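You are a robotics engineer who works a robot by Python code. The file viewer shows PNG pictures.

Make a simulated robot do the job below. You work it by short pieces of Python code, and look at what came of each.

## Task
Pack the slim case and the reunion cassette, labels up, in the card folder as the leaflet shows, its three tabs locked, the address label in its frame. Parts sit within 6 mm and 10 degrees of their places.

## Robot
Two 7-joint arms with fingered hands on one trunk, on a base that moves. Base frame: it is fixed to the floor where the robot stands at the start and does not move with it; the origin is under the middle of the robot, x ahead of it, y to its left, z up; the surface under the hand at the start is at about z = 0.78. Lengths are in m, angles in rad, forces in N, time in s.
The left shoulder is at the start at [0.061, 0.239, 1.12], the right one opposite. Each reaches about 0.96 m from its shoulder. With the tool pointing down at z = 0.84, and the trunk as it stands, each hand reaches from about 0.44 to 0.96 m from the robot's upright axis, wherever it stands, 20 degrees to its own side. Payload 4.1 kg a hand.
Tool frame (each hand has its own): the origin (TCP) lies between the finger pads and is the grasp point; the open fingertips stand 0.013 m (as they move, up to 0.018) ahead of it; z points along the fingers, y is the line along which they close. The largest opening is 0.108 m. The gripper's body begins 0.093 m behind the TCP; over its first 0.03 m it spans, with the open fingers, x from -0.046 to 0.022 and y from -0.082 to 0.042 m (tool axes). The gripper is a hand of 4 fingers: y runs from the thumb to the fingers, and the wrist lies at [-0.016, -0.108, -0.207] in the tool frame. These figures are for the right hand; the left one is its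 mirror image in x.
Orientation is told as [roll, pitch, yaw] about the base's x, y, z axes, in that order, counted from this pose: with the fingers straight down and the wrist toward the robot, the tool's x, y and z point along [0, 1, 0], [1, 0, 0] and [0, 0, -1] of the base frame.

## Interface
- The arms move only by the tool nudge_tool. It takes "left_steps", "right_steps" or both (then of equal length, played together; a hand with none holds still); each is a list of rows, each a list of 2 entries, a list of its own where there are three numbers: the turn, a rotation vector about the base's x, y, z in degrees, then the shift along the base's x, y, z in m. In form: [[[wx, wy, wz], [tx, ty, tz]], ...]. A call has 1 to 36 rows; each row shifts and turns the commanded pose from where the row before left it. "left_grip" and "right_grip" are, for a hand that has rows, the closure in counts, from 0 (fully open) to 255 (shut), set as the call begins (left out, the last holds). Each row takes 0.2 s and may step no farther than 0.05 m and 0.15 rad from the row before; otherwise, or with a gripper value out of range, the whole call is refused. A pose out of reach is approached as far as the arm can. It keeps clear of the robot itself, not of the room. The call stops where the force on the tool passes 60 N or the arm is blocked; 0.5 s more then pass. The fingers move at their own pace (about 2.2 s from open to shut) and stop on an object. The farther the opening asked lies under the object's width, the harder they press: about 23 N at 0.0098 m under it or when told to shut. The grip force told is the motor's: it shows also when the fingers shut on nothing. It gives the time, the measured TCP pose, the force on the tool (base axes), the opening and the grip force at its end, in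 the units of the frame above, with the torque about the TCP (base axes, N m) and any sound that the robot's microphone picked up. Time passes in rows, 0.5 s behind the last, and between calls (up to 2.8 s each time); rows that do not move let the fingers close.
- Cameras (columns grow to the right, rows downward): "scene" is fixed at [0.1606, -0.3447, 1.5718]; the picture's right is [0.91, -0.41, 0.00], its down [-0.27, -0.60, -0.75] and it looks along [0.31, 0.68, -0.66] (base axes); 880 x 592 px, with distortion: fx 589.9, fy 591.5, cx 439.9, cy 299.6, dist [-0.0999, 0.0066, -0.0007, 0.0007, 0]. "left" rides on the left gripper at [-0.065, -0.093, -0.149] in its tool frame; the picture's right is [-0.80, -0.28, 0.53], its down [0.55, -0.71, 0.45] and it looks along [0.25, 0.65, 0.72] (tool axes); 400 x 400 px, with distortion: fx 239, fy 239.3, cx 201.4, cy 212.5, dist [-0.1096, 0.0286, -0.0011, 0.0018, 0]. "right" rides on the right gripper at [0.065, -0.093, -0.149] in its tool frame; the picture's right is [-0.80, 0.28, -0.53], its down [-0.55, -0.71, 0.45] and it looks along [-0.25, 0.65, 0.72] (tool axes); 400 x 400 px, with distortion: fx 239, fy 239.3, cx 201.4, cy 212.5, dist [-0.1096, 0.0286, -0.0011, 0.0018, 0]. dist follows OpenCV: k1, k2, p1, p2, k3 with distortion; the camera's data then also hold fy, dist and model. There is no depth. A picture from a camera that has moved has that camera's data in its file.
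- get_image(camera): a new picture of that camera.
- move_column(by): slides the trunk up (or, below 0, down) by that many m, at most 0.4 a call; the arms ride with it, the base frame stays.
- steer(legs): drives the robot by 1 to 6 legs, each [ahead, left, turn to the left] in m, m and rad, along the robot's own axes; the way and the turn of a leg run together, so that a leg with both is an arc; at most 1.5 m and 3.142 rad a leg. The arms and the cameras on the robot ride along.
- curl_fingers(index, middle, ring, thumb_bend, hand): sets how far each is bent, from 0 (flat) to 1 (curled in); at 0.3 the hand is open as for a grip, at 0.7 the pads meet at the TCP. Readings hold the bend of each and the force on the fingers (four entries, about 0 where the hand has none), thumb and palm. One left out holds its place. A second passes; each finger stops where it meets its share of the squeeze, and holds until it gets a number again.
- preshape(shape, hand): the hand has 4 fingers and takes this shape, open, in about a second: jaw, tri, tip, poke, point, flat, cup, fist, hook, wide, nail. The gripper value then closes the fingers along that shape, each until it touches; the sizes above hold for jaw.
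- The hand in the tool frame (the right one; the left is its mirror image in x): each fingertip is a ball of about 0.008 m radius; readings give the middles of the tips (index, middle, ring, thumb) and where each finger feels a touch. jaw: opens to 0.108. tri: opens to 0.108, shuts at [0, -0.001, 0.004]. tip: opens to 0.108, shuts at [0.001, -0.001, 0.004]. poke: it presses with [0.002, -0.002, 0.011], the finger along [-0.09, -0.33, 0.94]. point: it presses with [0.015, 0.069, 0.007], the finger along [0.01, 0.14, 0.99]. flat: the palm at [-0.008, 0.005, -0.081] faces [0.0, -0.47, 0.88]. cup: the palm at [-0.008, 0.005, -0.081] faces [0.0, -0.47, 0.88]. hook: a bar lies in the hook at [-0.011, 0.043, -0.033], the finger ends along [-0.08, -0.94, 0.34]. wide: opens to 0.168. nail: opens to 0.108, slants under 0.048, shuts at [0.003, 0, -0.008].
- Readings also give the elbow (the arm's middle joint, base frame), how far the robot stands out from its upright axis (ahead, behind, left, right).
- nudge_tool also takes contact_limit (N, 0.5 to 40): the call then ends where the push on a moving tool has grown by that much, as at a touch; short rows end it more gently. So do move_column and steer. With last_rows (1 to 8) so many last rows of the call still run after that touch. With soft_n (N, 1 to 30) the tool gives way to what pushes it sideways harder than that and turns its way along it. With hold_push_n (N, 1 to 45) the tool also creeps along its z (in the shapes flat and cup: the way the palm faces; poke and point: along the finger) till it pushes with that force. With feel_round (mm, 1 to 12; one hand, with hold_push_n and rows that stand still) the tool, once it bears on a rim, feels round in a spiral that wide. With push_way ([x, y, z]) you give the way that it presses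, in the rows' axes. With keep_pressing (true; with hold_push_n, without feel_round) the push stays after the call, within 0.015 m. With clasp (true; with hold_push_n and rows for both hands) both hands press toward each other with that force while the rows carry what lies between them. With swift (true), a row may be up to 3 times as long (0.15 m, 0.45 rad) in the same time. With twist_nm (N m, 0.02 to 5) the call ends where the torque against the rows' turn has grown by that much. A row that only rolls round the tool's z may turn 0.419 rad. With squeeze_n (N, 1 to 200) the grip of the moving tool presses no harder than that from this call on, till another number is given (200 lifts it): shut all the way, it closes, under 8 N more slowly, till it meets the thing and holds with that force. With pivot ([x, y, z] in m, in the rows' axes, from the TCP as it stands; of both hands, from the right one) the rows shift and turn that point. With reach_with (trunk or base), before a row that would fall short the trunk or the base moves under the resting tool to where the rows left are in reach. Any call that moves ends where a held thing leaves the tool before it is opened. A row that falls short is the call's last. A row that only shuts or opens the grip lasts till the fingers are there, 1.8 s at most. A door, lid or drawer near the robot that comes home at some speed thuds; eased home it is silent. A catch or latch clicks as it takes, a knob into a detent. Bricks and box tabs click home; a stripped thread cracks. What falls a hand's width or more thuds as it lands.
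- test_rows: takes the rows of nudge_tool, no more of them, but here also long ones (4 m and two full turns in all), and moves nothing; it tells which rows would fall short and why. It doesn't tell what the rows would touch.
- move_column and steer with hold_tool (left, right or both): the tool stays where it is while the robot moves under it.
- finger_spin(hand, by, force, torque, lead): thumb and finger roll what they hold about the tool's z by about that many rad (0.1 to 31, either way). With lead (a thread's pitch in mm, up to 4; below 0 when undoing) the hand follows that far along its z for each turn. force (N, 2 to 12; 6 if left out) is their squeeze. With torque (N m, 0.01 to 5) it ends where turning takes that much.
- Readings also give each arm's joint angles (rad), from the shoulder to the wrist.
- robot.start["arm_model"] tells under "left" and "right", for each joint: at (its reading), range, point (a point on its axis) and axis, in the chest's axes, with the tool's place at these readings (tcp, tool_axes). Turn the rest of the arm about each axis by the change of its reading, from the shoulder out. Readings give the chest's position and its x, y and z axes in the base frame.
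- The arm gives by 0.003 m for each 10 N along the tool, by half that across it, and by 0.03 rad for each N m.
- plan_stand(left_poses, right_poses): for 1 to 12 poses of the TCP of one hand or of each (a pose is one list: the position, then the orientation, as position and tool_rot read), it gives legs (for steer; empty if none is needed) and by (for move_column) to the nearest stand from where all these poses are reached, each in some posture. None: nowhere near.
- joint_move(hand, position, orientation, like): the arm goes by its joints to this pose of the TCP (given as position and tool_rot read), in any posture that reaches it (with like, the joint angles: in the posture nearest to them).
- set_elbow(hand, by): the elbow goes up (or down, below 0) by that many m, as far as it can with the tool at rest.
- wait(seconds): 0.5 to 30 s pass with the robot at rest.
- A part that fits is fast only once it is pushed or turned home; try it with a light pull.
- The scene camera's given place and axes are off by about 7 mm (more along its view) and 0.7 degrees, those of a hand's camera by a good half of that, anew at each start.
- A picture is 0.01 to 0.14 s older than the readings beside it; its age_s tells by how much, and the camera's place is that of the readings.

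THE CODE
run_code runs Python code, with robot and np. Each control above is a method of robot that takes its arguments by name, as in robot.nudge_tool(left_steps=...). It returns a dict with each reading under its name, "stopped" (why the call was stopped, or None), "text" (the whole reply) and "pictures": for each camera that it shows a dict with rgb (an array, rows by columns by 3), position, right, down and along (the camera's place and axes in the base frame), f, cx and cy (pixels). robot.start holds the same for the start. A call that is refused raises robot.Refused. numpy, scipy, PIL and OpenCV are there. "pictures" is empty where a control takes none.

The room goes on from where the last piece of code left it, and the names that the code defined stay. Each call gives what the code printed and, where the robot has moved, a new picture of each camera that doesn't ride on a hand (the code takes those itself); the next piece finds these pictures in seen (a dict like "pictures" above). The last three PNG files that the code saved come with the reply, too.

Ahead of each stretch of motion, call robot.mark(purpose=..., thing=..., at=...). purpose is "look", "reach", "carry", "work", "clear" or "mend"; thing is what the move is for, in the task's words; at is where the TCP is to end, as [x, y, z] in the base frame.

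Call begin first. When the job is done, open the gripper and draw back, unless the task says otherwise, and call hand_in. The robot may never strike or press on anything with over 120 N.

Request:
begin()

```text
The code runs in /workdir/runs/start0.
t: 0.0
left_position: [0.4075, 0.5366, 1.0152]
left_tool_rot: [0.001, 0.003, 0.0]
left_contact_force: [0.3, -0.1, -0.5]
left_moment: [0.02, 0.03, 0.02]
left_grip_width: 0.1074
left_finger_force: 0.1
left_shape: jaw
left_bend: [0.3, 0.3, 0.3, 0.3]
left_finger forces: [0.0, 0.0, 0.0, 0.1, 0.1, 0.0]
left_fingertips: [[-0.0088, 0.0609, 0.0042], [0.0099, 0.0615, 0.0044], [0.0289, 0.0624, -0.0002], [0.0064, -0.061, 0.0015]]
left_joint angles: [-0.415, 1.309, 0.859, 2.334, 1.417, -1.473, 0.468]
left_elbow: [0.0042, 0.6128, 1.0552]
right_position: [0.6642, 0.1193, 1.027]
right_tool_rot: [-0.001, 0.002, 0.0]
right_contact_force: [0.4, 0.4, 0.5]
right_moment: [-0.01, -0.01, 0.05]
right_grip_width: 0.1076
right_finger_force: 0.0
right_shape: jaw
right_bend: [0.3, 0.3, 0.3, 0.3]
right_finger forces: [0.0, 0.0, 0.1, 0.0, 0.0, 0.1]
right_fingertips: [[0.0099, 0.0611, 0.0041], [-0.0102, 0.0629, 0.0033], [-0.0276, 0.0616, 0.0003], [-0.0066, -0.0608, 0.0021]]
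right_joint angles: [1.731, 0.438, -1.344, 1.667, 1.11, -1.511, 1.614]
right_elbow: [0.4673, -0.2314, 1.2154]
trunk travel left (down, up): [-0.625, 0.315]
robot x, y, heading: [0.0004, 0.0019, -0.006]
stands out: [0.746, 0.289, 0.687, 0.314]
chest position: [0.0034, 0.0037, 1.1189]
chest axes: [[1.0, 0.0, -0.0031], [0.0, 1.0, -0.0024], [0.0031, 0.0024, 1.0]]
at 0 s; pictures: scene
```

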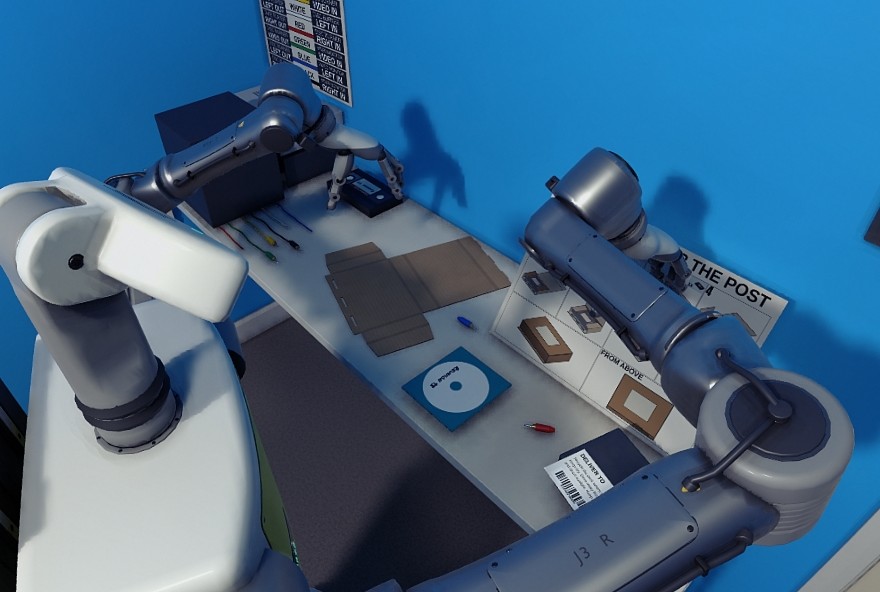

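```python
from PIL import Image
import cv2, json
print(robot.start.keys())
def grab(cam):
    r=robot.get_image(camera=cam)
    return r['pictures'][cam]
P={}
for c in ['scene','left','right']:
    P[c]=grab(c)
    print(c,{k:v for k,v in P[c].items() if k!='rgb'})
def save(p,name,s=2,box=None):
    im=Image.fromarray(p['rgb'] if isinstance(p,dict) else p)
    if box: im=im.crop(box)
    im=im.resize((int(im.width*s),int(im.height*s)),Image.LANCZOS); im.save(name)
save(P['scene'],'s.png',2); save(P['left'],'l.png',2.5); save(P['right'],'r.png',2.5)
print(robot.start['arm_model'])
```

```text
dict_keys(['stopped', 'text', 't', 'left_position', 'left_tool_rot', 'left_contact_force', 'left_moment', 'left_grip_width', 'left_finger_force', 'left_shape', 'left_bend', 'left_finger forces', 'left_fingertips', 'left_joint angles', 'left_elbow', 'right_position', 'right_tool_rot', 'right_contact_force', 'right_moment', 'right_grip_width', 'right_finger_force', 'right_shape', 'right_bend', 'right_finger forces', 'right_fingertips', 'right_joint angles', 'right_elbow', 'trunk travel left (down, up)', 'robot x, y, heading', 'stands out', 'chest position', 'chest axes', 'pictures', 'arm_model'])
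scene {'position': array([ 0.1606, -0.3447,  1.5718]), 'right': array([ 0.9112, -0.412 ,  0.    ]), 'down': array([-0.2721, -0.6019, -0.7508]), 'along': array([ 0.3093,  0.6841, -0.6606]), 'f': 589.9, 'cx': 439.9, 'cy': 299.6, 'fy': 591.5, 'dist': array([-0.0999,  0.0066, -0.0007,  0.0007,  0.    ]), 'model': 'radial', 'age_s': 0.053}
left {'position': array([0.3157, 0.4709, 1.1642]), 'right': array([-0.2831, -0.7985, -0.5313]), 'down': array([-0.7067,  0.5482, -0.4473]), 'along': array([ 0.6485,  0.2489, -0.7195]), 'f': 239.0, 'cx': 201.4, 'cy': 212.5, 'fy': 239.3, 'dist': array([-0.1096,  0.0286, -0.0011,  0.0018,  0.    ]), 'model': 'radial', 'age_s': 0.028}
right {'position': array([0.5704, 0.1851, 1.1748]), 'right': array([ 0.2839, -0.7967,  0.5334]), 'down': array([-0.7071, -0.5497, -0.4447]), 'along': array([ 0.6476, -0.2509, -0.7194]), 'f': 239.0, 'cx': 201.4, 'cy': 212.5, 'fy': 239.3, 'dist': array([-0.1096,  0.0286, -0.0011,  0.0018,  0.    ]), 'model': 'radial', 'age_s': 0.041}
{'left': {'at': [-0.41486, 1.30952, 0.85923, 2.33351, 1.41686, -1.47393, 0.46722], 'range': [[-1.15192, 2.96706], [-0.40143, 2.56563], [-2.56563, 2.56563], [0.03491, 2.51327], [-2.86234, 2.86234], [-2.00713, 2.00713], [-3.00197, 3.00197]], 'point': [[0.0665, 0.1629, 0.0009], [0.0577, 0.236, 0.0028], [0.0332, 0.3455, -0.0217], [0.0028, 0.6101, -0.0653], [0.0974, 0.5905, -0.0122], [0.2926, 0.5476, 0.109], [0.326, 0.5478, 0.0652]], 'axis': [[0.0009, -0.9546, -0.2978], [0.9164, 0.12, -0.3818], [0.2138, -0.9532, 0.2136], [0.4731, -0.0902, -0.8764], [-0.7656, 0.4501, -0.4596], [-0.3582, -0.8917, -0.2766], [-0.6059, -0.0033, 0.7955]], 'slides': [False, False, False, False, False, False, False], 'tcp': [0.4019, 0.5323, -0.0975], 'tool_axes': [[-0.0001, 1.0, 0.0041], [1.0, 0.0001, 0.0051], [0.0051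, 0.0041, -1.0]]}, 'right': {'at': [1.73189, 0.43755, -1.34478, 1.66714, 1.10968, -1.51233, 1.61443], 'range': [[-1.15192, 2.96706], [-0.40143, 2.56563], [-2.56563, 2.56563], [0.03491, 2.51327], [-2.86234, 2.86234], [-2.00713, 2.00713], [-3.00197, 3.00197]], 'point': [[0.0665, -0.1684, 0.0001], [0.0879, -0.2346, 0.0241], [0.2001, -0.2443, 0.0465], [0.465, -0.2355, 0.0973], [0.4962, -0.1298, 0.0959], [0.5483, 0.0968, 0.1198], [0.5817, 0.0969, 0.0761]], 'axis': [[-0.0009, -0.9561, 0.2932], [0.1634, -0.2894, -0.9432], [0.9771, -0.0844, 0.1952], [-0.1898, 0.0683, 0.9795], [0.0016, 0.9976, -0.0692], [0.7949, 0.0407, 0.6054], [0.6059, 0.0025, -0.7956]], 'slides': [False, False, False, False, False, False, False], 'tcp': [0.6576, 0.1137, -0.0865], 'tool_axes': [[0.0008, 1.0, 0.0037], [1.0, -0.0008, 0.0051], [0.0051, 0.0037, -1.0]]}}
at 0 s; pictures: s.png, l.png, r.png
```

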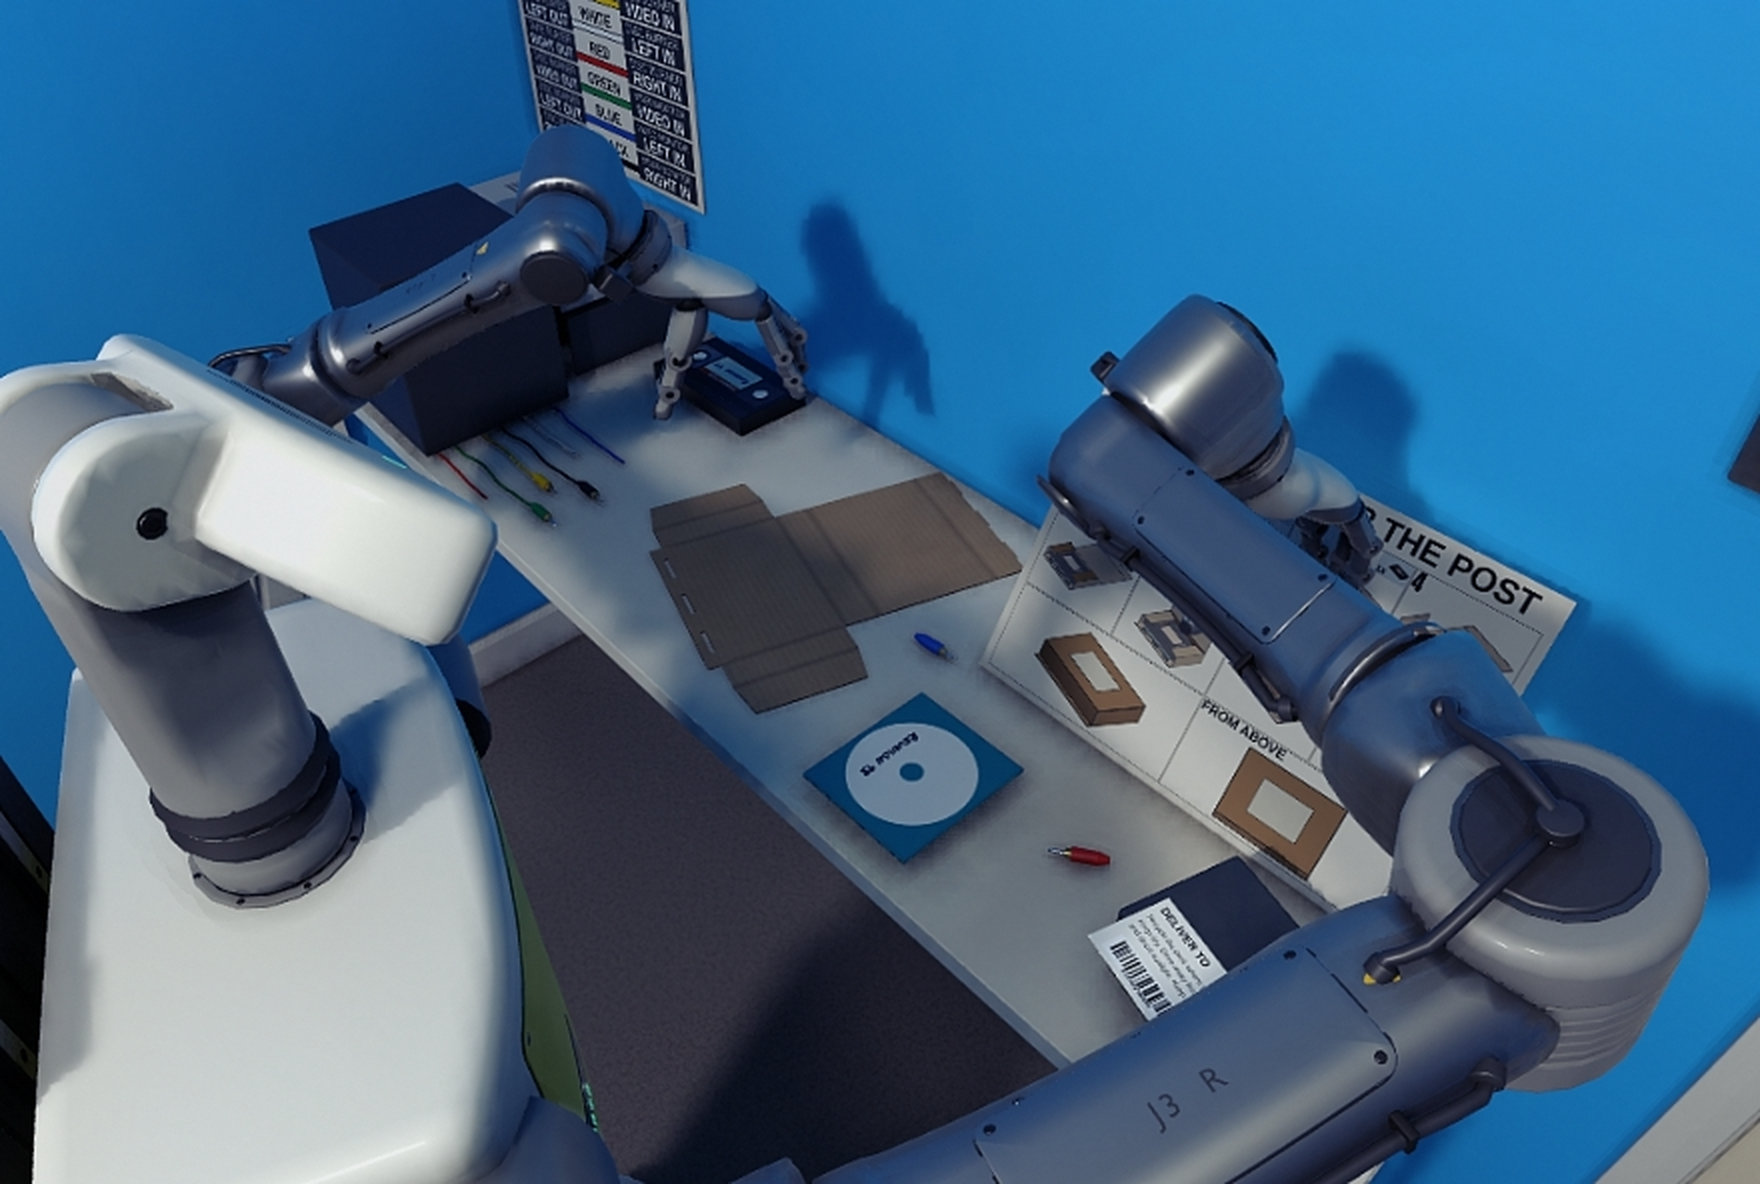

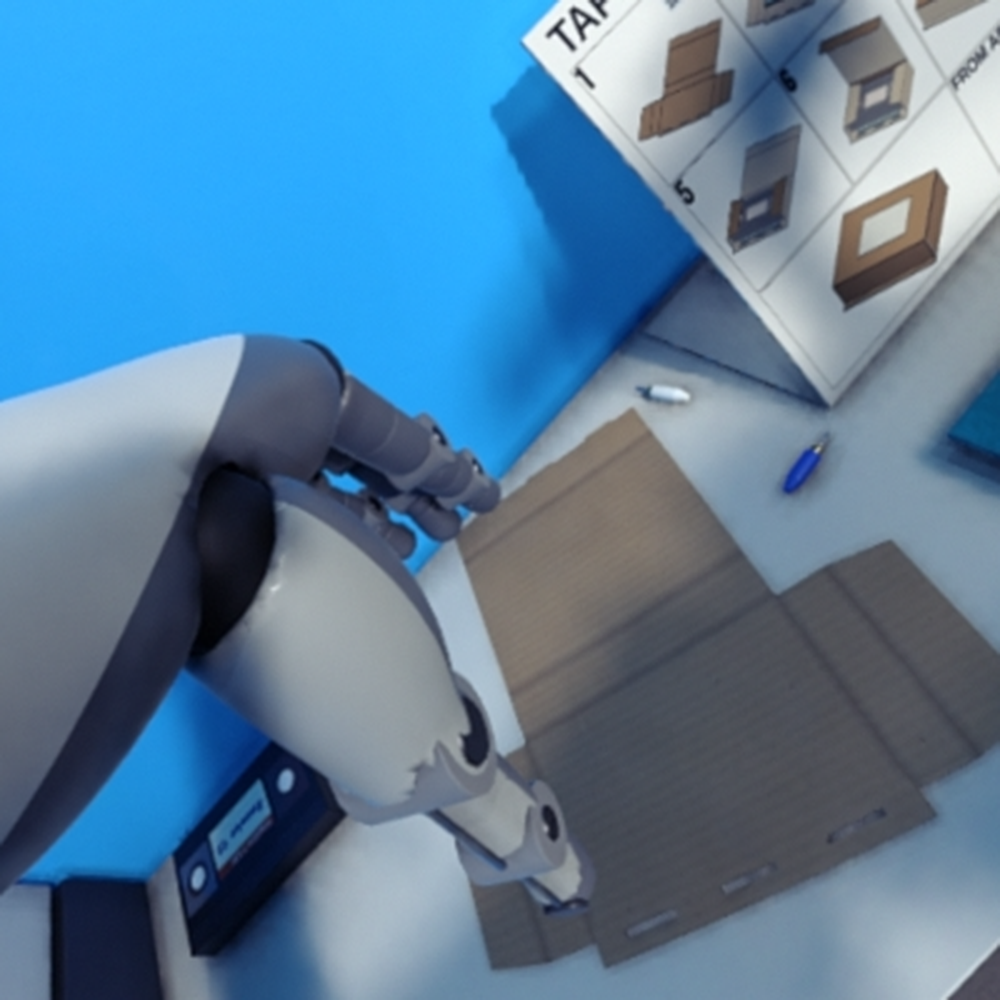

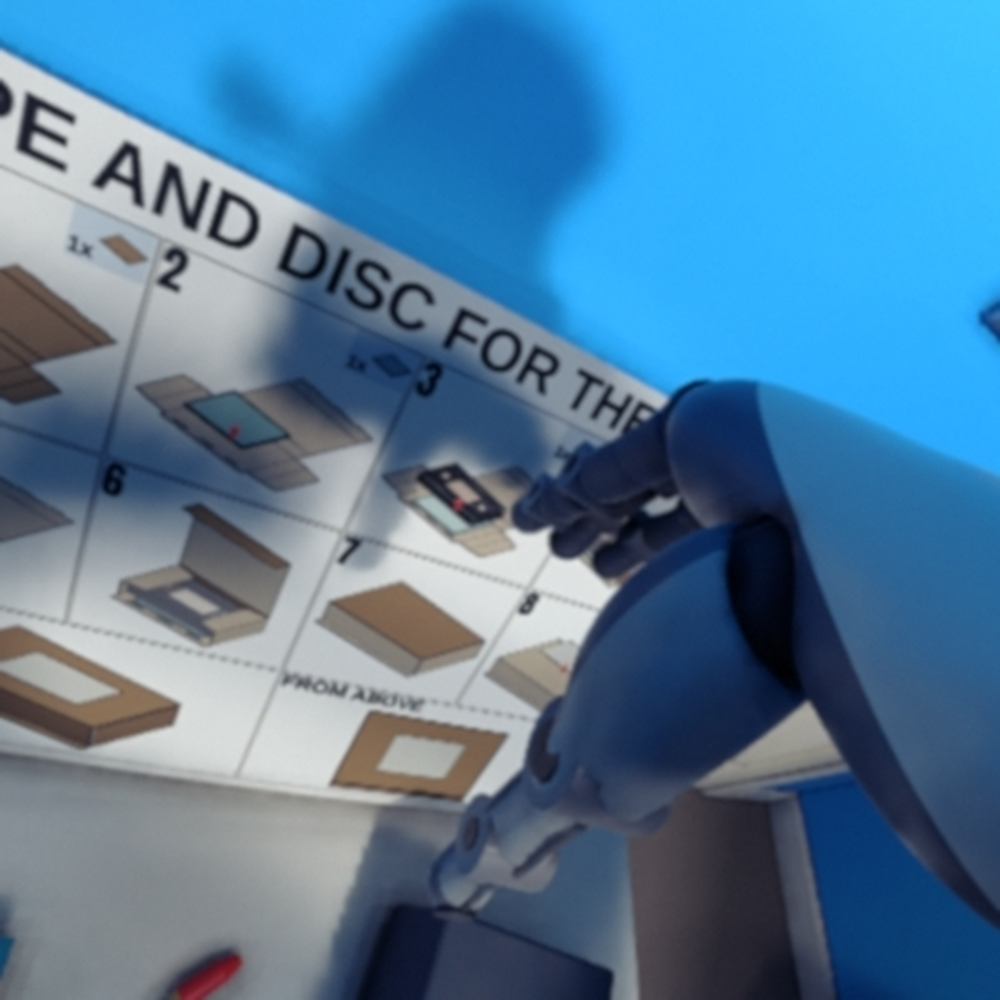

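```python
def Kof(p): return np.array([[p['f'],0,p['cx']],[0,p['fy'],p['cy']],[0,0,1.]])
def Rof(p):
    R=np.array([p['right'],p['down'],p['along']],float)
    u,s,vt=np.linalg.svd(R); return u@vt
def proj(p,X):
    X=np.atleast_2d(np.array(X,float))
    Xc=(X-p['position'])@Rof(p).T
    x=Xc[:,0]/Xc[:,2]; y=Xc[:,1]/Xc[:,2]
    k1,k2,p1,p2,k3=p['dist']; r2=x*x+y*y
    g=1+k1*r2+k2*r2**2+k3*r2**3
    xd=x*g+2*p1*x*y+p2*(r2+2*x*x); yd=y*g+p1*(r2+2*y*y)+2*p2*x*y
    uv=np.stack([p['f']*xd+p['cx'],p['fy']*yd+p['cy']],1)
    uv[(Xc[:,2]<=0)|(r2>2.5)]=-1e4
    return uv
def ray(p,uv):
    uv=np.atleast_2d(np.array(uv,float))
    n=cv2.undistortPointsIter(uv.reshape(-1,1,2),Kof(p),np.array(p['dist'],float),None,None,(cv2.TERM_CRITERIA_COUNT|cv2.TERM_CRITERIA_EPS,50,1e-9)).reshape(-1,2)
    d=np.c_[n,np.ones(len(n))]@Rof(p)
    return d/np.linalg.norm(d,axis=1)[:,None]
def onz(p,uv,z):
    d=ray(p,uv); t=(z-p['position'][2])/d[:,2]
    return p['position']+d*t[:,None]
def tri(obs):
    A=np.zeros((3,3));b=np.zeros(3)
    for p,uv in obs:
        d=ray(p,uv)[0];M=np.eye(3)-np.outer(d,d);A+=M;b+=M@p['position']
    X=np.linalg.solve(A,b)
    return X,[np.round(proj(p,X)[0]-uv,1) for p,uv in obs]
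def ortho(p,z,x0,x1,y0,y1,res=0.001,grid=0.05,gain=1.0):
    xs=np.arange(x1,x0,-res); ys=np.arange(y1,y0,-res)
    Y,X=np.meshgrid(ys,xs)
    uv=proj(p,np.stack([X.ravel(),Y.ravel(),np.full(X.size,z)],1)).astype(np.float32)
    im=cv2.remap(p['rgb'],uv[:,0].reshape(X.shape),uv[:,1].reshape(X.shape),cv2.INTER_CUBIC)
    im=np.clip(im.astype(float)*gain,0,255).astype(np.uint8).copy()
    if grid:
        for x in np.arange(np.ceil(x0/grid)*grid,x1,grid):
            r=int(round((x1-x)/res)); cv2.line(im,(0,r),(12,r),(255,255,0),1); cv2.putText(im,'%.2f'%x,(14,r+4),0,0.4,(255,255,0),1)
            for y in np.arange(np.ceil(y0/grid)*grid,y1,grid):
                c=int(round((y1-y)/res)); cv2.drawMarker(im,(c,r),(255,255,0),cv2.MARKER_CROSS,5,1)
        for y in np.arange(np.ceil(y0/grid)*grid,y1,grid):
            c=int(round((y1-y)/res)); cv2.putText(im,'%.2f'%y,(c-14,12),0,0.4,(255,255,0),1)
    return im
Image.fromarray(ortho(P['scene'],0.78,0.3,1.0,-0.2,1.1,0.0008,gain=1.3)).save('o1.png')
Image.fromarray(ortho(P['left'],0.78,0.3,1.0,-0.2,1.1,0.0008,gain=1.3)).save('o2.png')
save(P['scene'],'s.png',5,(300,220,540,440))
```

```text
at 0 s; pictures: o1.png, o2.png, s.png
```

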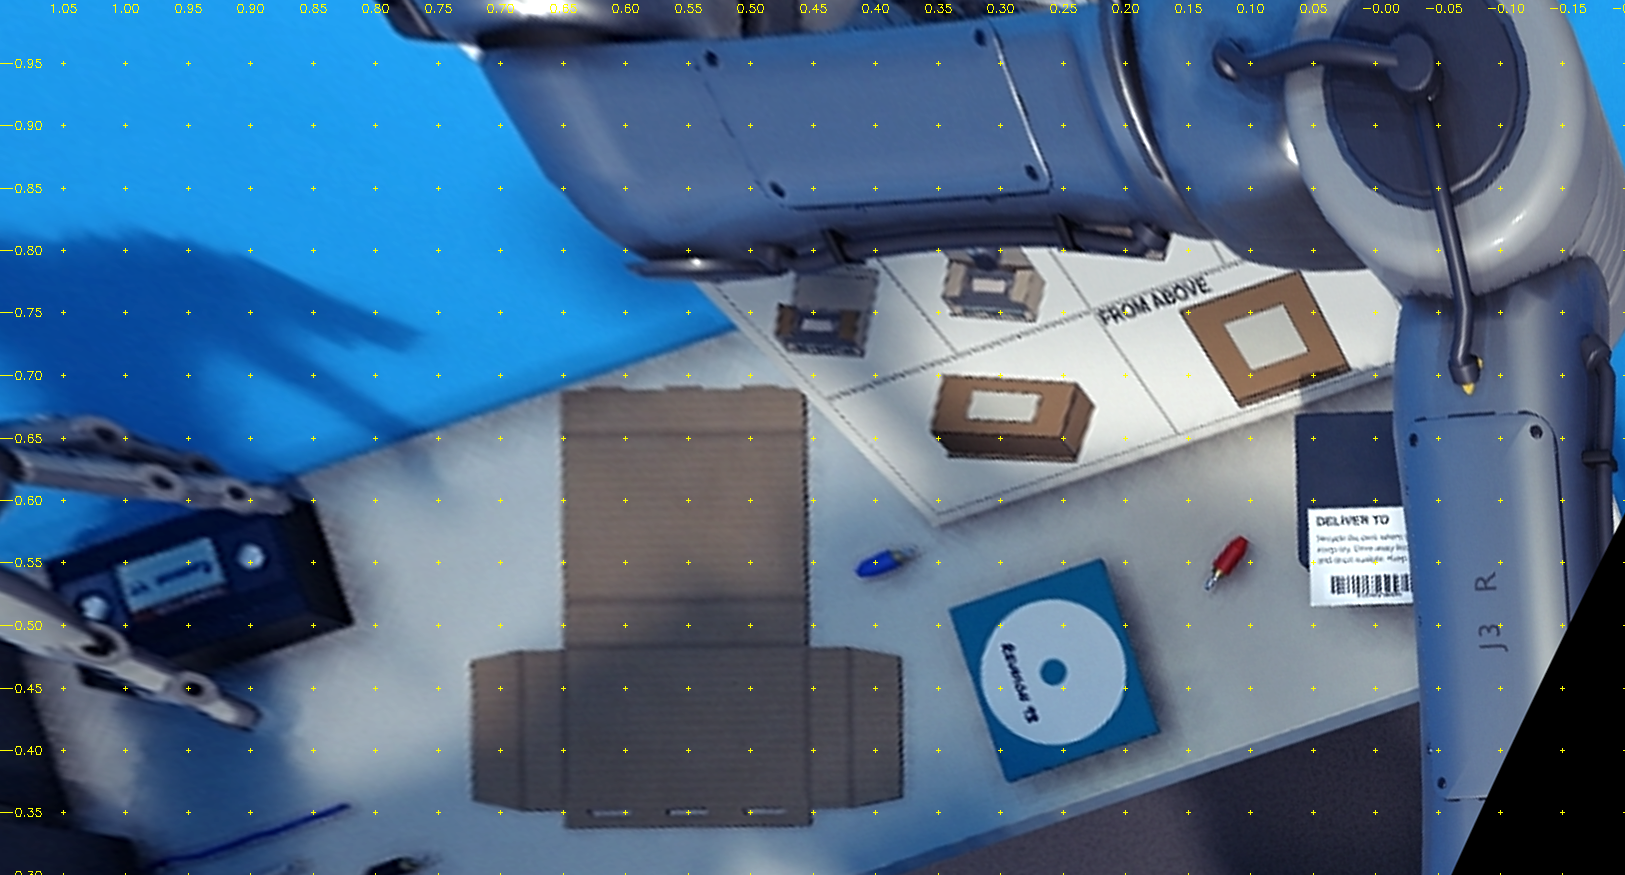

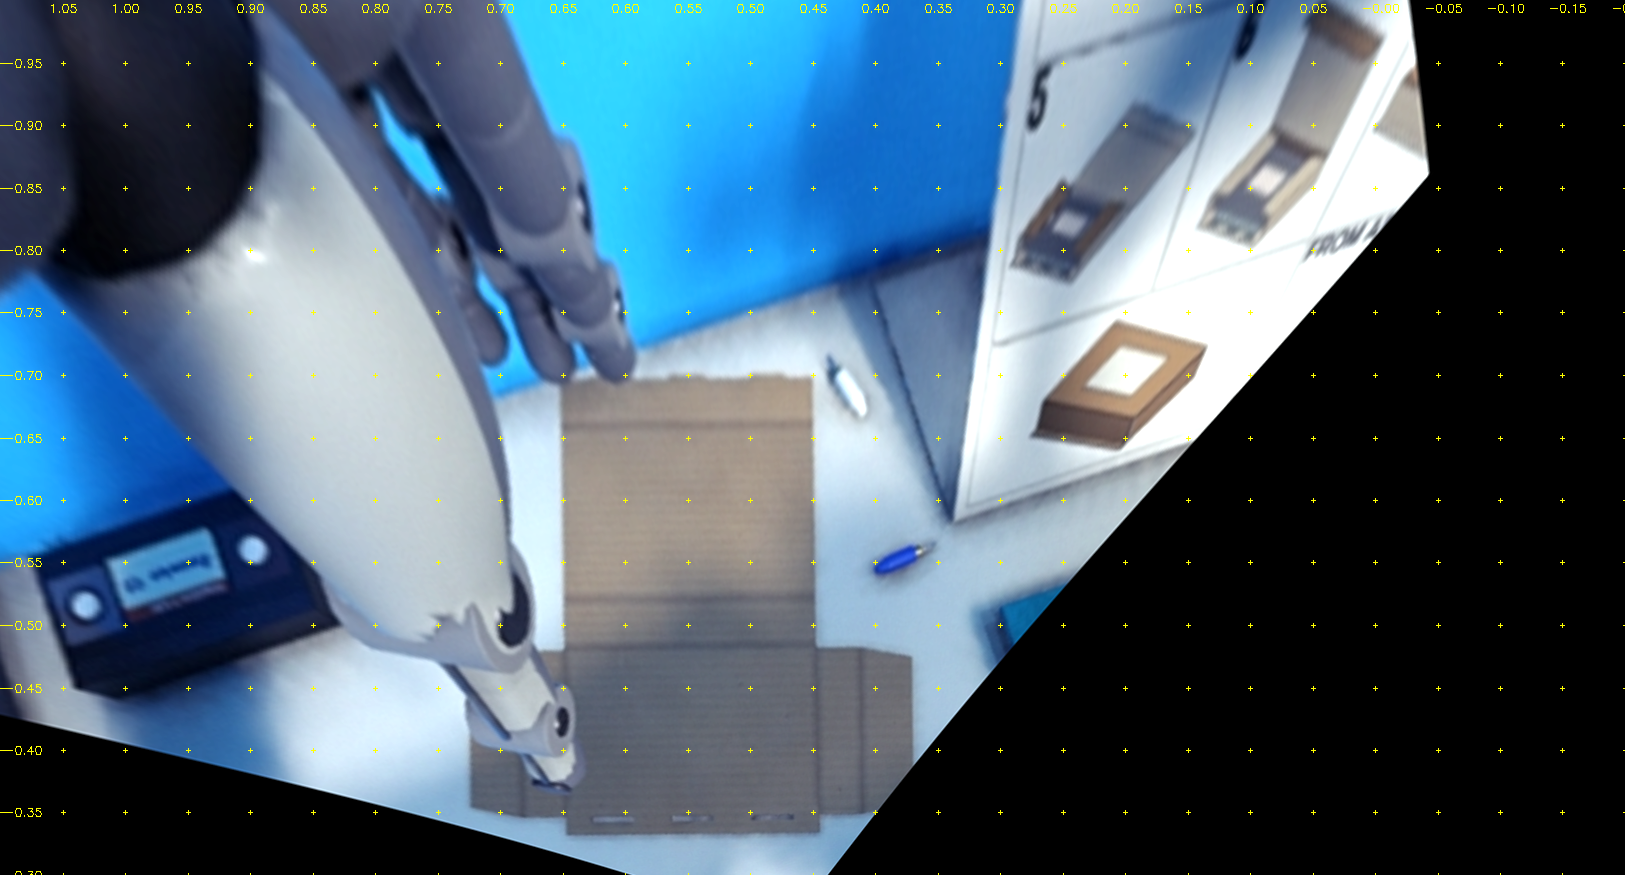

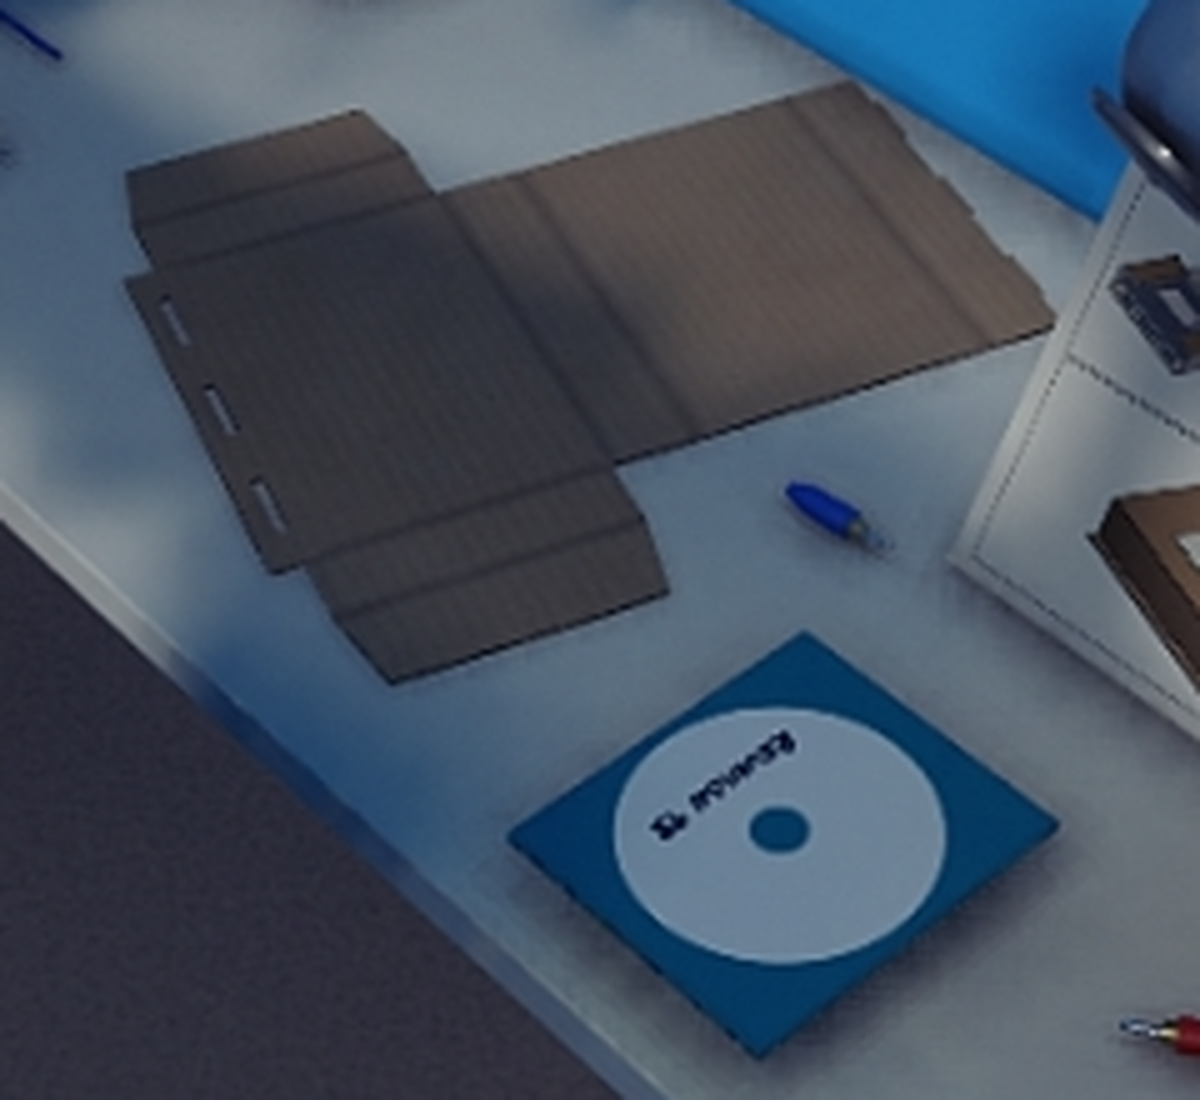

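```python
def grabN(cam,n=6):
    ps=[grab(cam) for _ in range(n)]
    p=dict(ps[-1]); p['rgb']=np.mean([q['rgb'].astype(float) for q in ps],0).round().astype(np.uint8); return p
P0={c:grabN(c) for c in ['scene','left','right']}
def gam(p,g=0.7):
    a=p['rgb'] if isinstance(p,dict) else p
    return (255*(a/255.)**g).astype(np.uint8)
save(gam(P0['right']),'r.png',5,(0,60,260,330))
save(gam(P0['left']),'l.png',6,(200,0,400,200))
save(gam(P0['scene']),'s.png',6,(310,150,430,230))
```

```text
at 0 s; pictures: r.png, l.png, s.png
```

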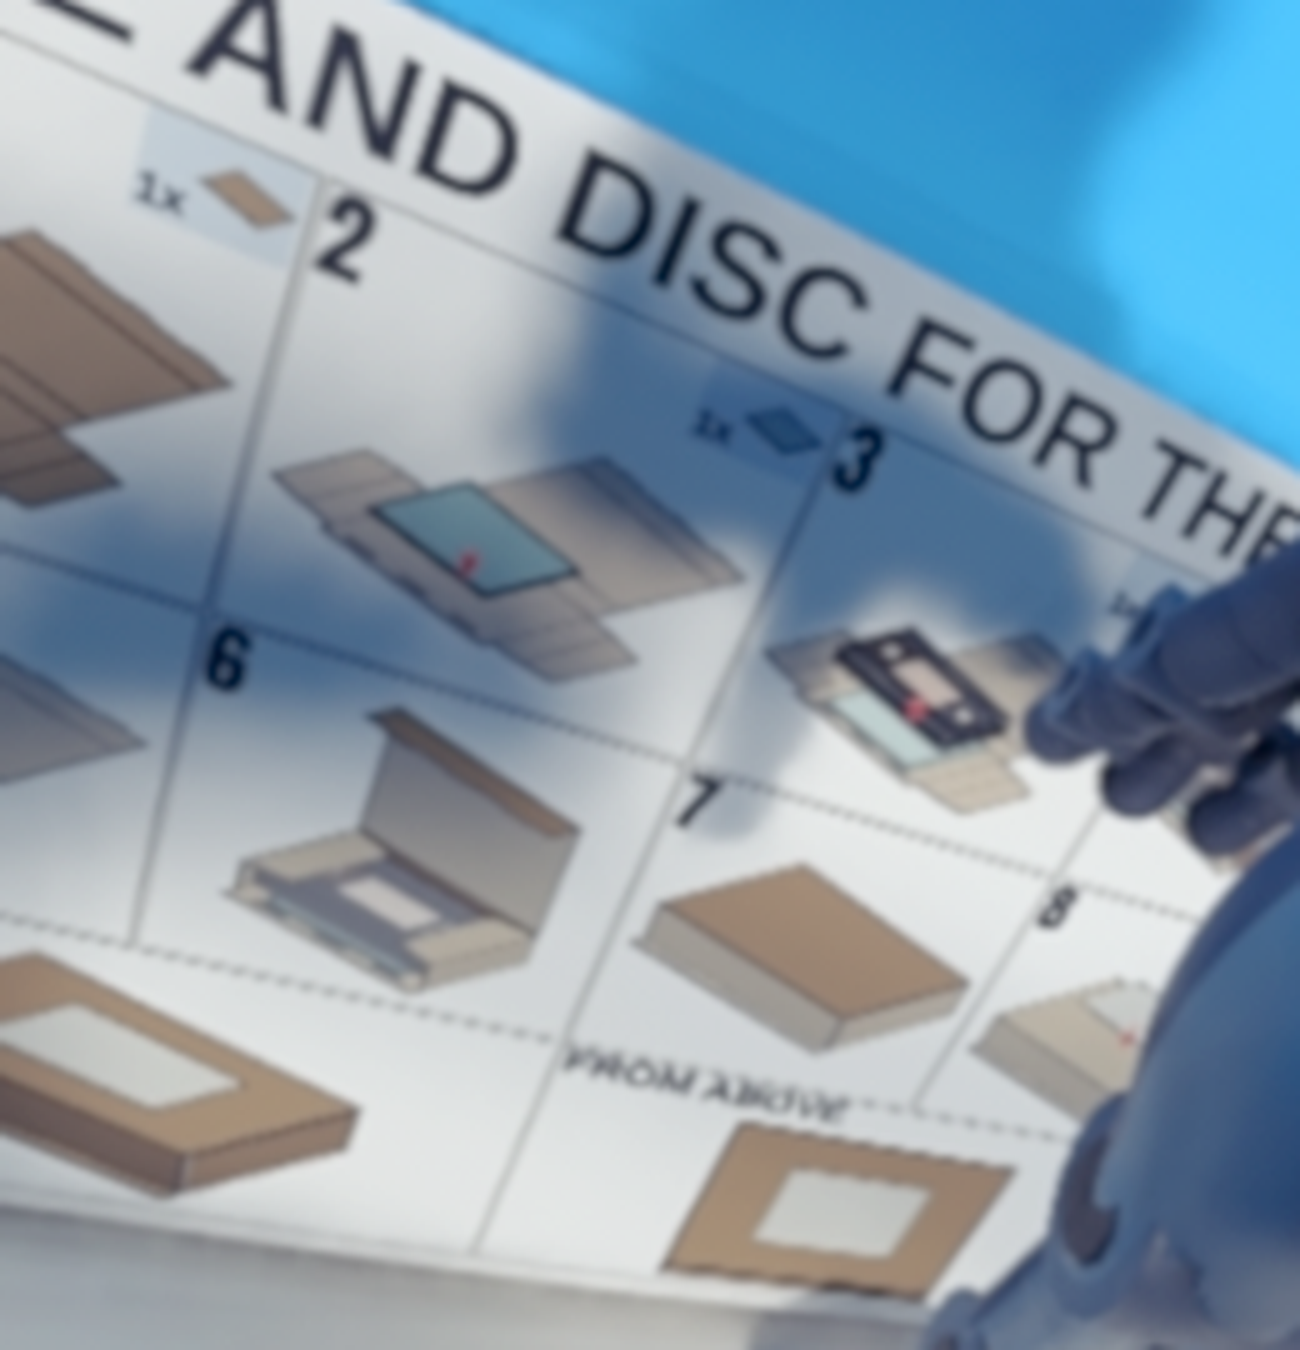

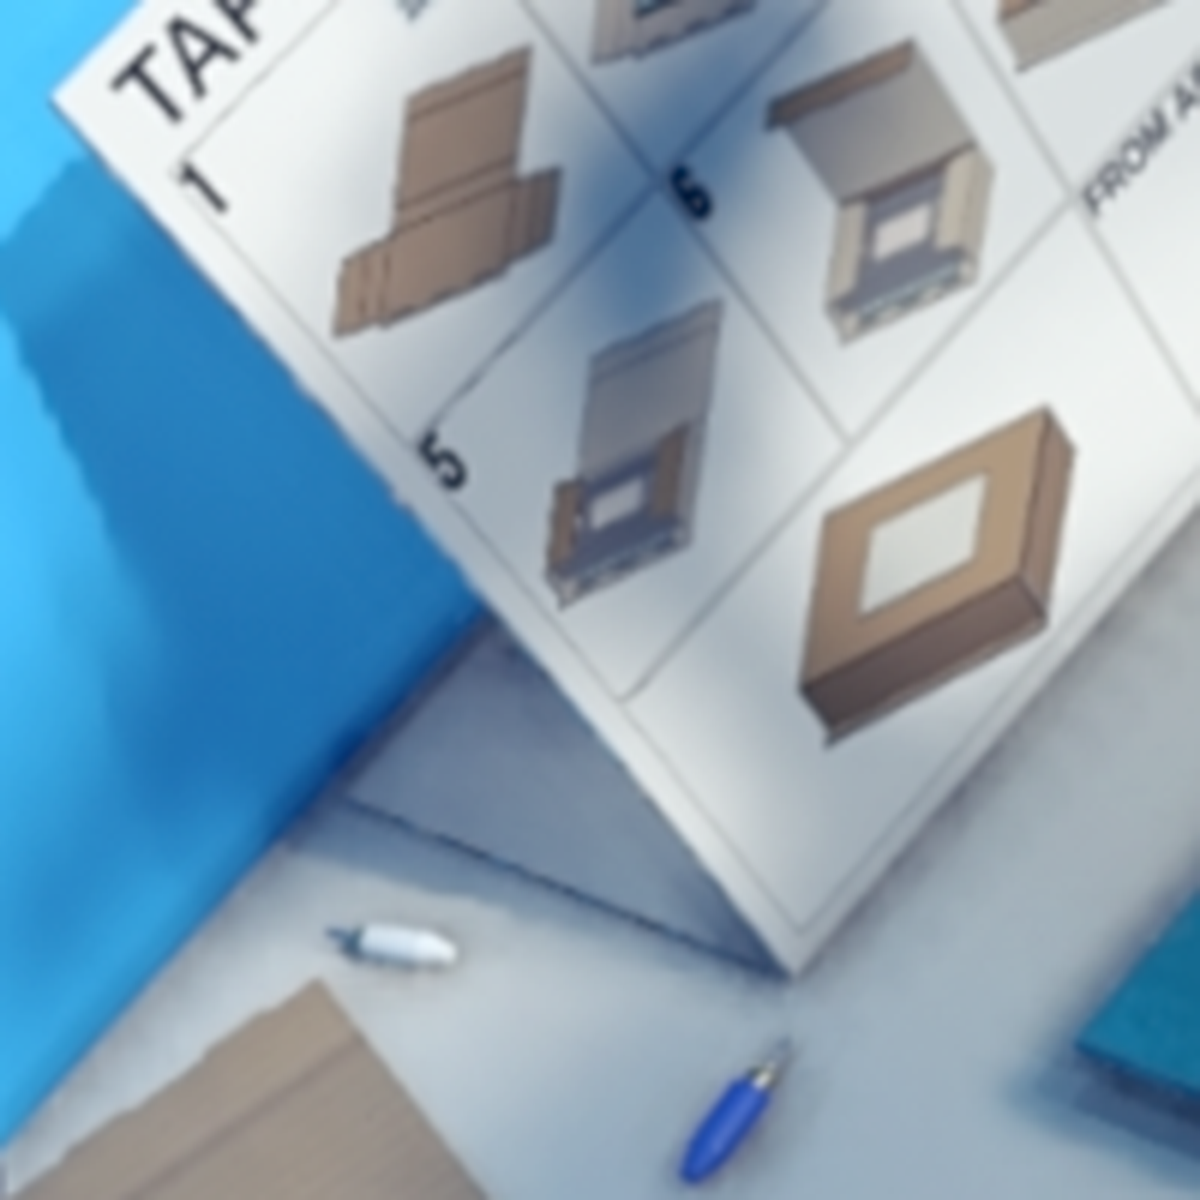

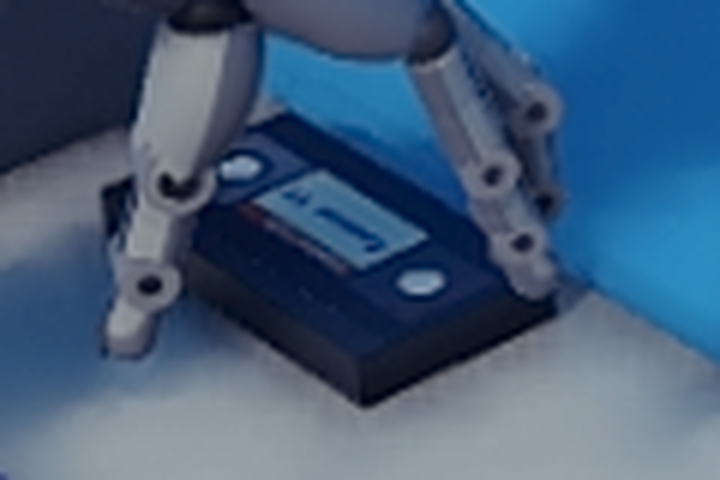

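```python
def zoom(p,box,s,name,g=0.7,pts=None,step=10):
    im=Image.fromarray(gam(p,g)).crop(box); im=np.array(im.resize((int(im.width*s),int(im.height*s)),Image.BICUBIC))
    for u in range(int(np.ceil(box[0]/step)*step),box[2],step):
        c=int((u-box[0]+.5)*s); cv2.line(im,(c,0),(c,6),(255,255,0),1)
        if u%(2*step)==0: cv2.putText(im,str(u),(c-12,18),0,0.4,(255,255,0),1)
    for v in range(int(np.ceil(box[1]/step)*step),box[3],step):
        r=int((v-box[1]+.5)*s); cv2.line(im,(0,r),(6,r),(255,255,0),1)
        if v%(2*step)==0: cv2.putText(im,str(v),(8,r+4),0,0.4,(255,255,0),1)
    if pts is not None:
        for u,v in pts:
            if abs(u)<5000: cv2.drawMarker(im,(int((u-box[0]+.5)*s),int((v-box[1]+.5)*s)),(255,0,0),cv2.MARKER_CROSS,9,1)
    if name: Image.fromarray(im).save(name)
    return im
zoom(P0['left'],(160,140,400,400),5,'l.png')
zoom(P0['scene'],(0,200,320,592),3,'s.png',g=0.5)
S=P0['scene'];L=P0['left'];Rr=P0['right']
def s5(u,v): return (300+u/5-.5,220+v/5-.5)
def l25(u,v): return (u/2.5-.5,v/2.5-.5)
for n,a,b in [('lid R tip',s5(1055,323),l25(633,408)),('back R',s5(613,465),l25(778,595)),('flapR back',s5(668,592),l25(891,540)),('front R',s5(275,574),l25(936,819)),('front L',s5(125,282),l25(606,967)),('flapL front',s5(126,174),l25(491,968)),('case',s5(804,630),l25(950,435)),('leaflet',s5(948,562),l25(831,407))]:
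    X,e=tri([(S,a),(L,b)]);print(n,X.round(4),e)
```

```text
lid R tip [0.6827 0.4508 0.7907] [array([ 0.8, -1.2]), array([1. , 0.9])]
back R [0.4795 0.4466 0.7878] [array([-0.2,  0.2]), array([-0.2, -0.3])]
flapR back [0.4712 0.3732 0.7883] [array([-0.,  0.]), array([-0., -0.])]
front R [0.3367 0.446  0.7856] [array([-1.8,  0.4]), array([-1.4, -2.9])]
front L [0.3352 0.6447 0.7821] [array([-1.1,  0.1]), array([-0.3, -1.9])]
flapL front [0.3582 0.7256 0.7769] [array([-1. ,  0.1]), array([-0.1, -1.5])]
case [0.4977 0.3134 0.8122] [array([-0.3,  0.2]), array([-0.3, -0.3])]
leaflet [0.5736 0.3416 0.7919] [array([ 0.4, -0.4]), array([0.4, 0.4])]
at 0 s; pictures: l.png, s.png
```

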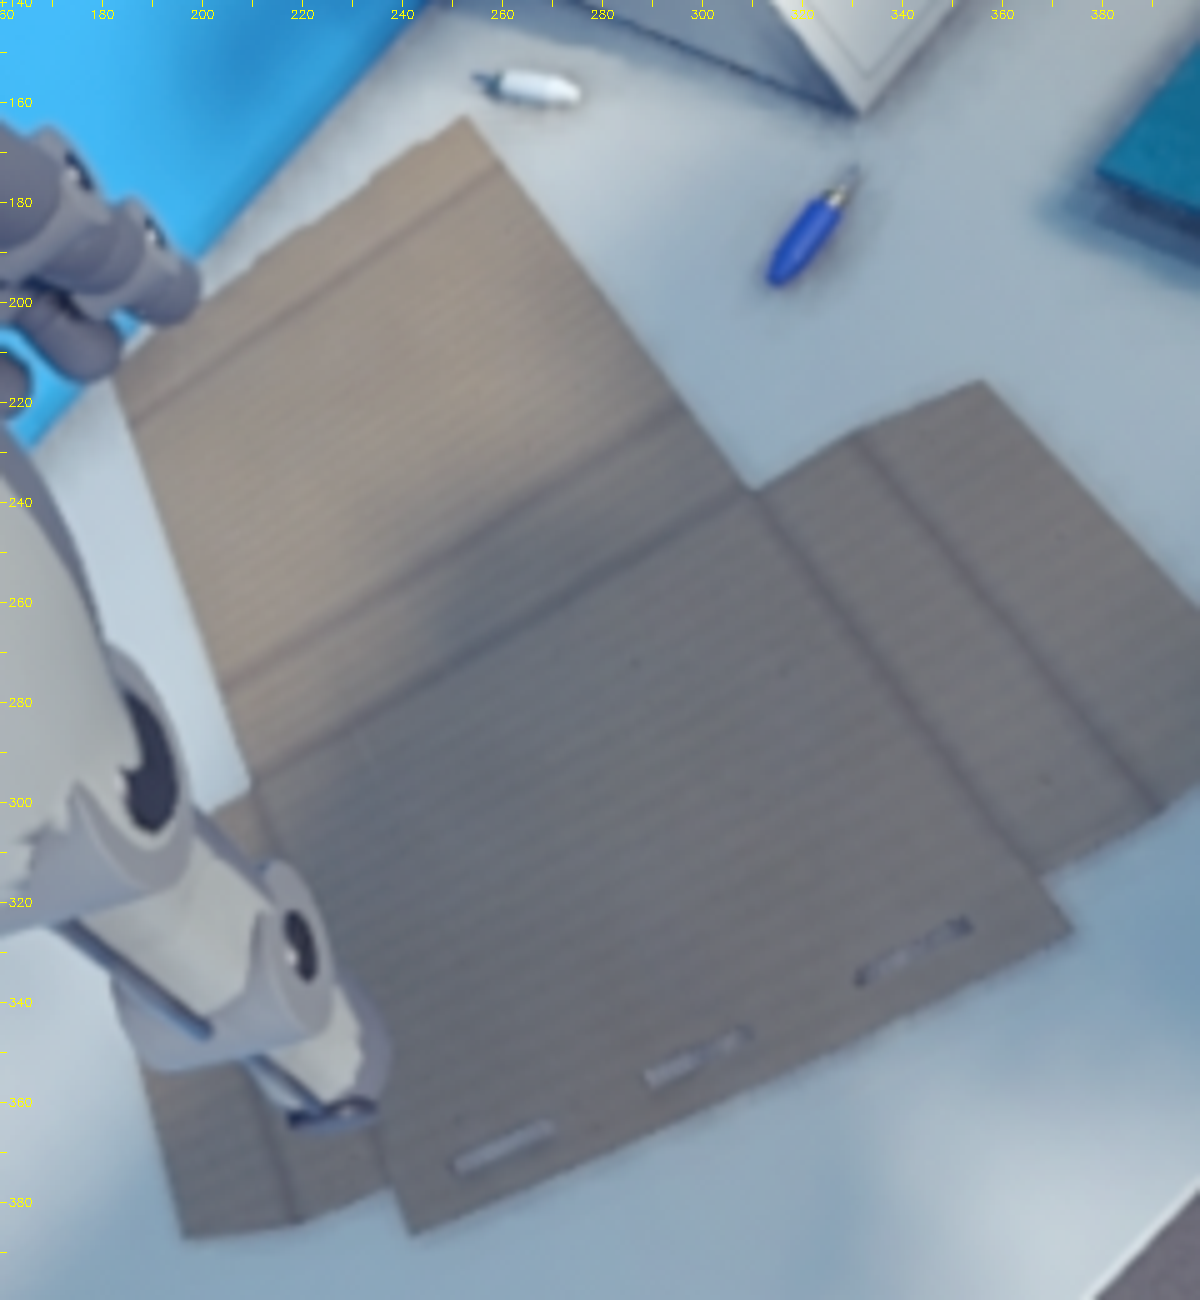

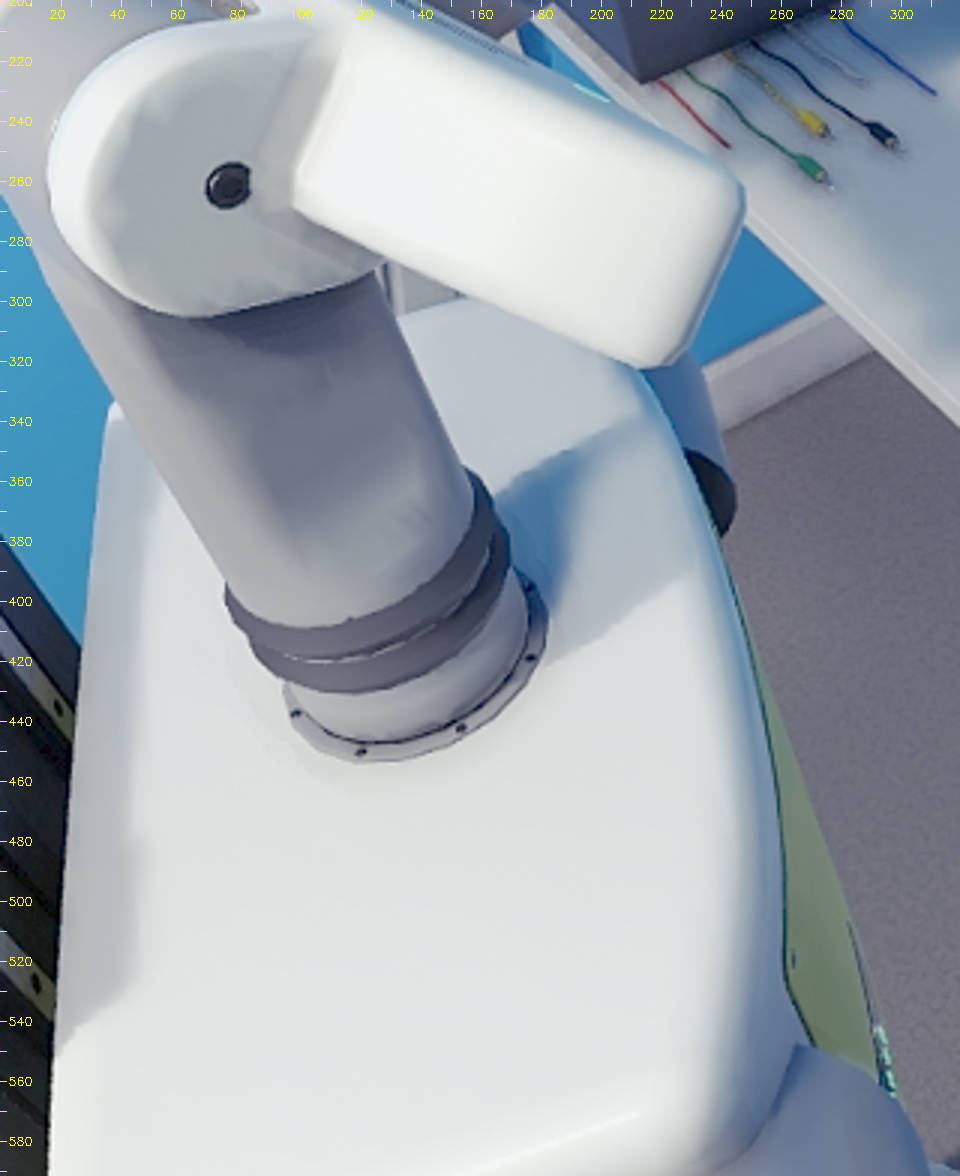

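```python
def s2(u,v): return (u/2-.5,v/2-.5)
zt=0.783
for n,uv,z in [('mon bottom front',s2(427,453),zt),('mon bottom back',s2(567,399),zt),('table front1',s2(357,412),zt),('table front2',s2(1070,1058),zt),('table back1',s2(815,395),zt),('table back2',s2(1030,518),zt),('skirt1',s2(480,685),0),('skirt2',s2(580,634),0),('cass fr',(310+362/6,150+408/6),zt),('cass br',(310+557/6,150+315/6),zt),('vcr',s2(570,375),zt),('vcr2',s2(655,342),zt)]:
    print(n,onz(S,uv,z)[0].round(3))
for z in [0.95,1.0,1.03,1.06]:
    print(z,[onz(S,s2(*uv),z)[0].round(3) for uv in [(310,230),(458,183),(552,305)]])
zoom(S,(130,60,430,300),4,'s.png',g=0.55)
zoom(L,(0,270,180,400),6,'l.png',g=0.55)
zoom(S,(500,400,700,540),6,'s2.png',g=0.7)
```

```text
mon bottom front [0.143 0.94  0.783]
mon bottom back [0.325 0.988 0.783]
table front1 [0.072 1.076 0.783]
table front2 [ 0.45  -0.032  0.783]
table back1 [0.616 0.864 0.783]
table back2 [0.736 0.529 0.783]
skirt1 [0.108 1.374 0.   ]
skirt2 [0.316 1.435 0.   ]
cass fr [0.499 0.812 0.783]
cass br [0.596 0.844 0.783]
vcr [0.342 1.045 0.783]
vcr2 [0.468 1.082 0.783]
0.95 [array([0.072, 1.273, 0.95 ]), array([0.276, 1.34 , 0.95 ]), array([0.32 , 0.914, 0.95 ])]
1.0 [array([0.079, 1.143, 1.   ]), array([0.267, 1.205, 1.   ]), array([0.307, 0.813, 1.   ])]
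1.03 [array([0.083, 1.065, 1.03 ]), array([0.261, 1.123, 1.03 ]), array([0.299, 0.752, 1.03 ])]
1.06 [array([0.087, 0.987, 1.06 ]), array([0.256, 1.042, 1.06 ]), array([0.292, 0.692, 1.06 ])]
at 0 s; pictures: s.png, l.png, s2.png
```

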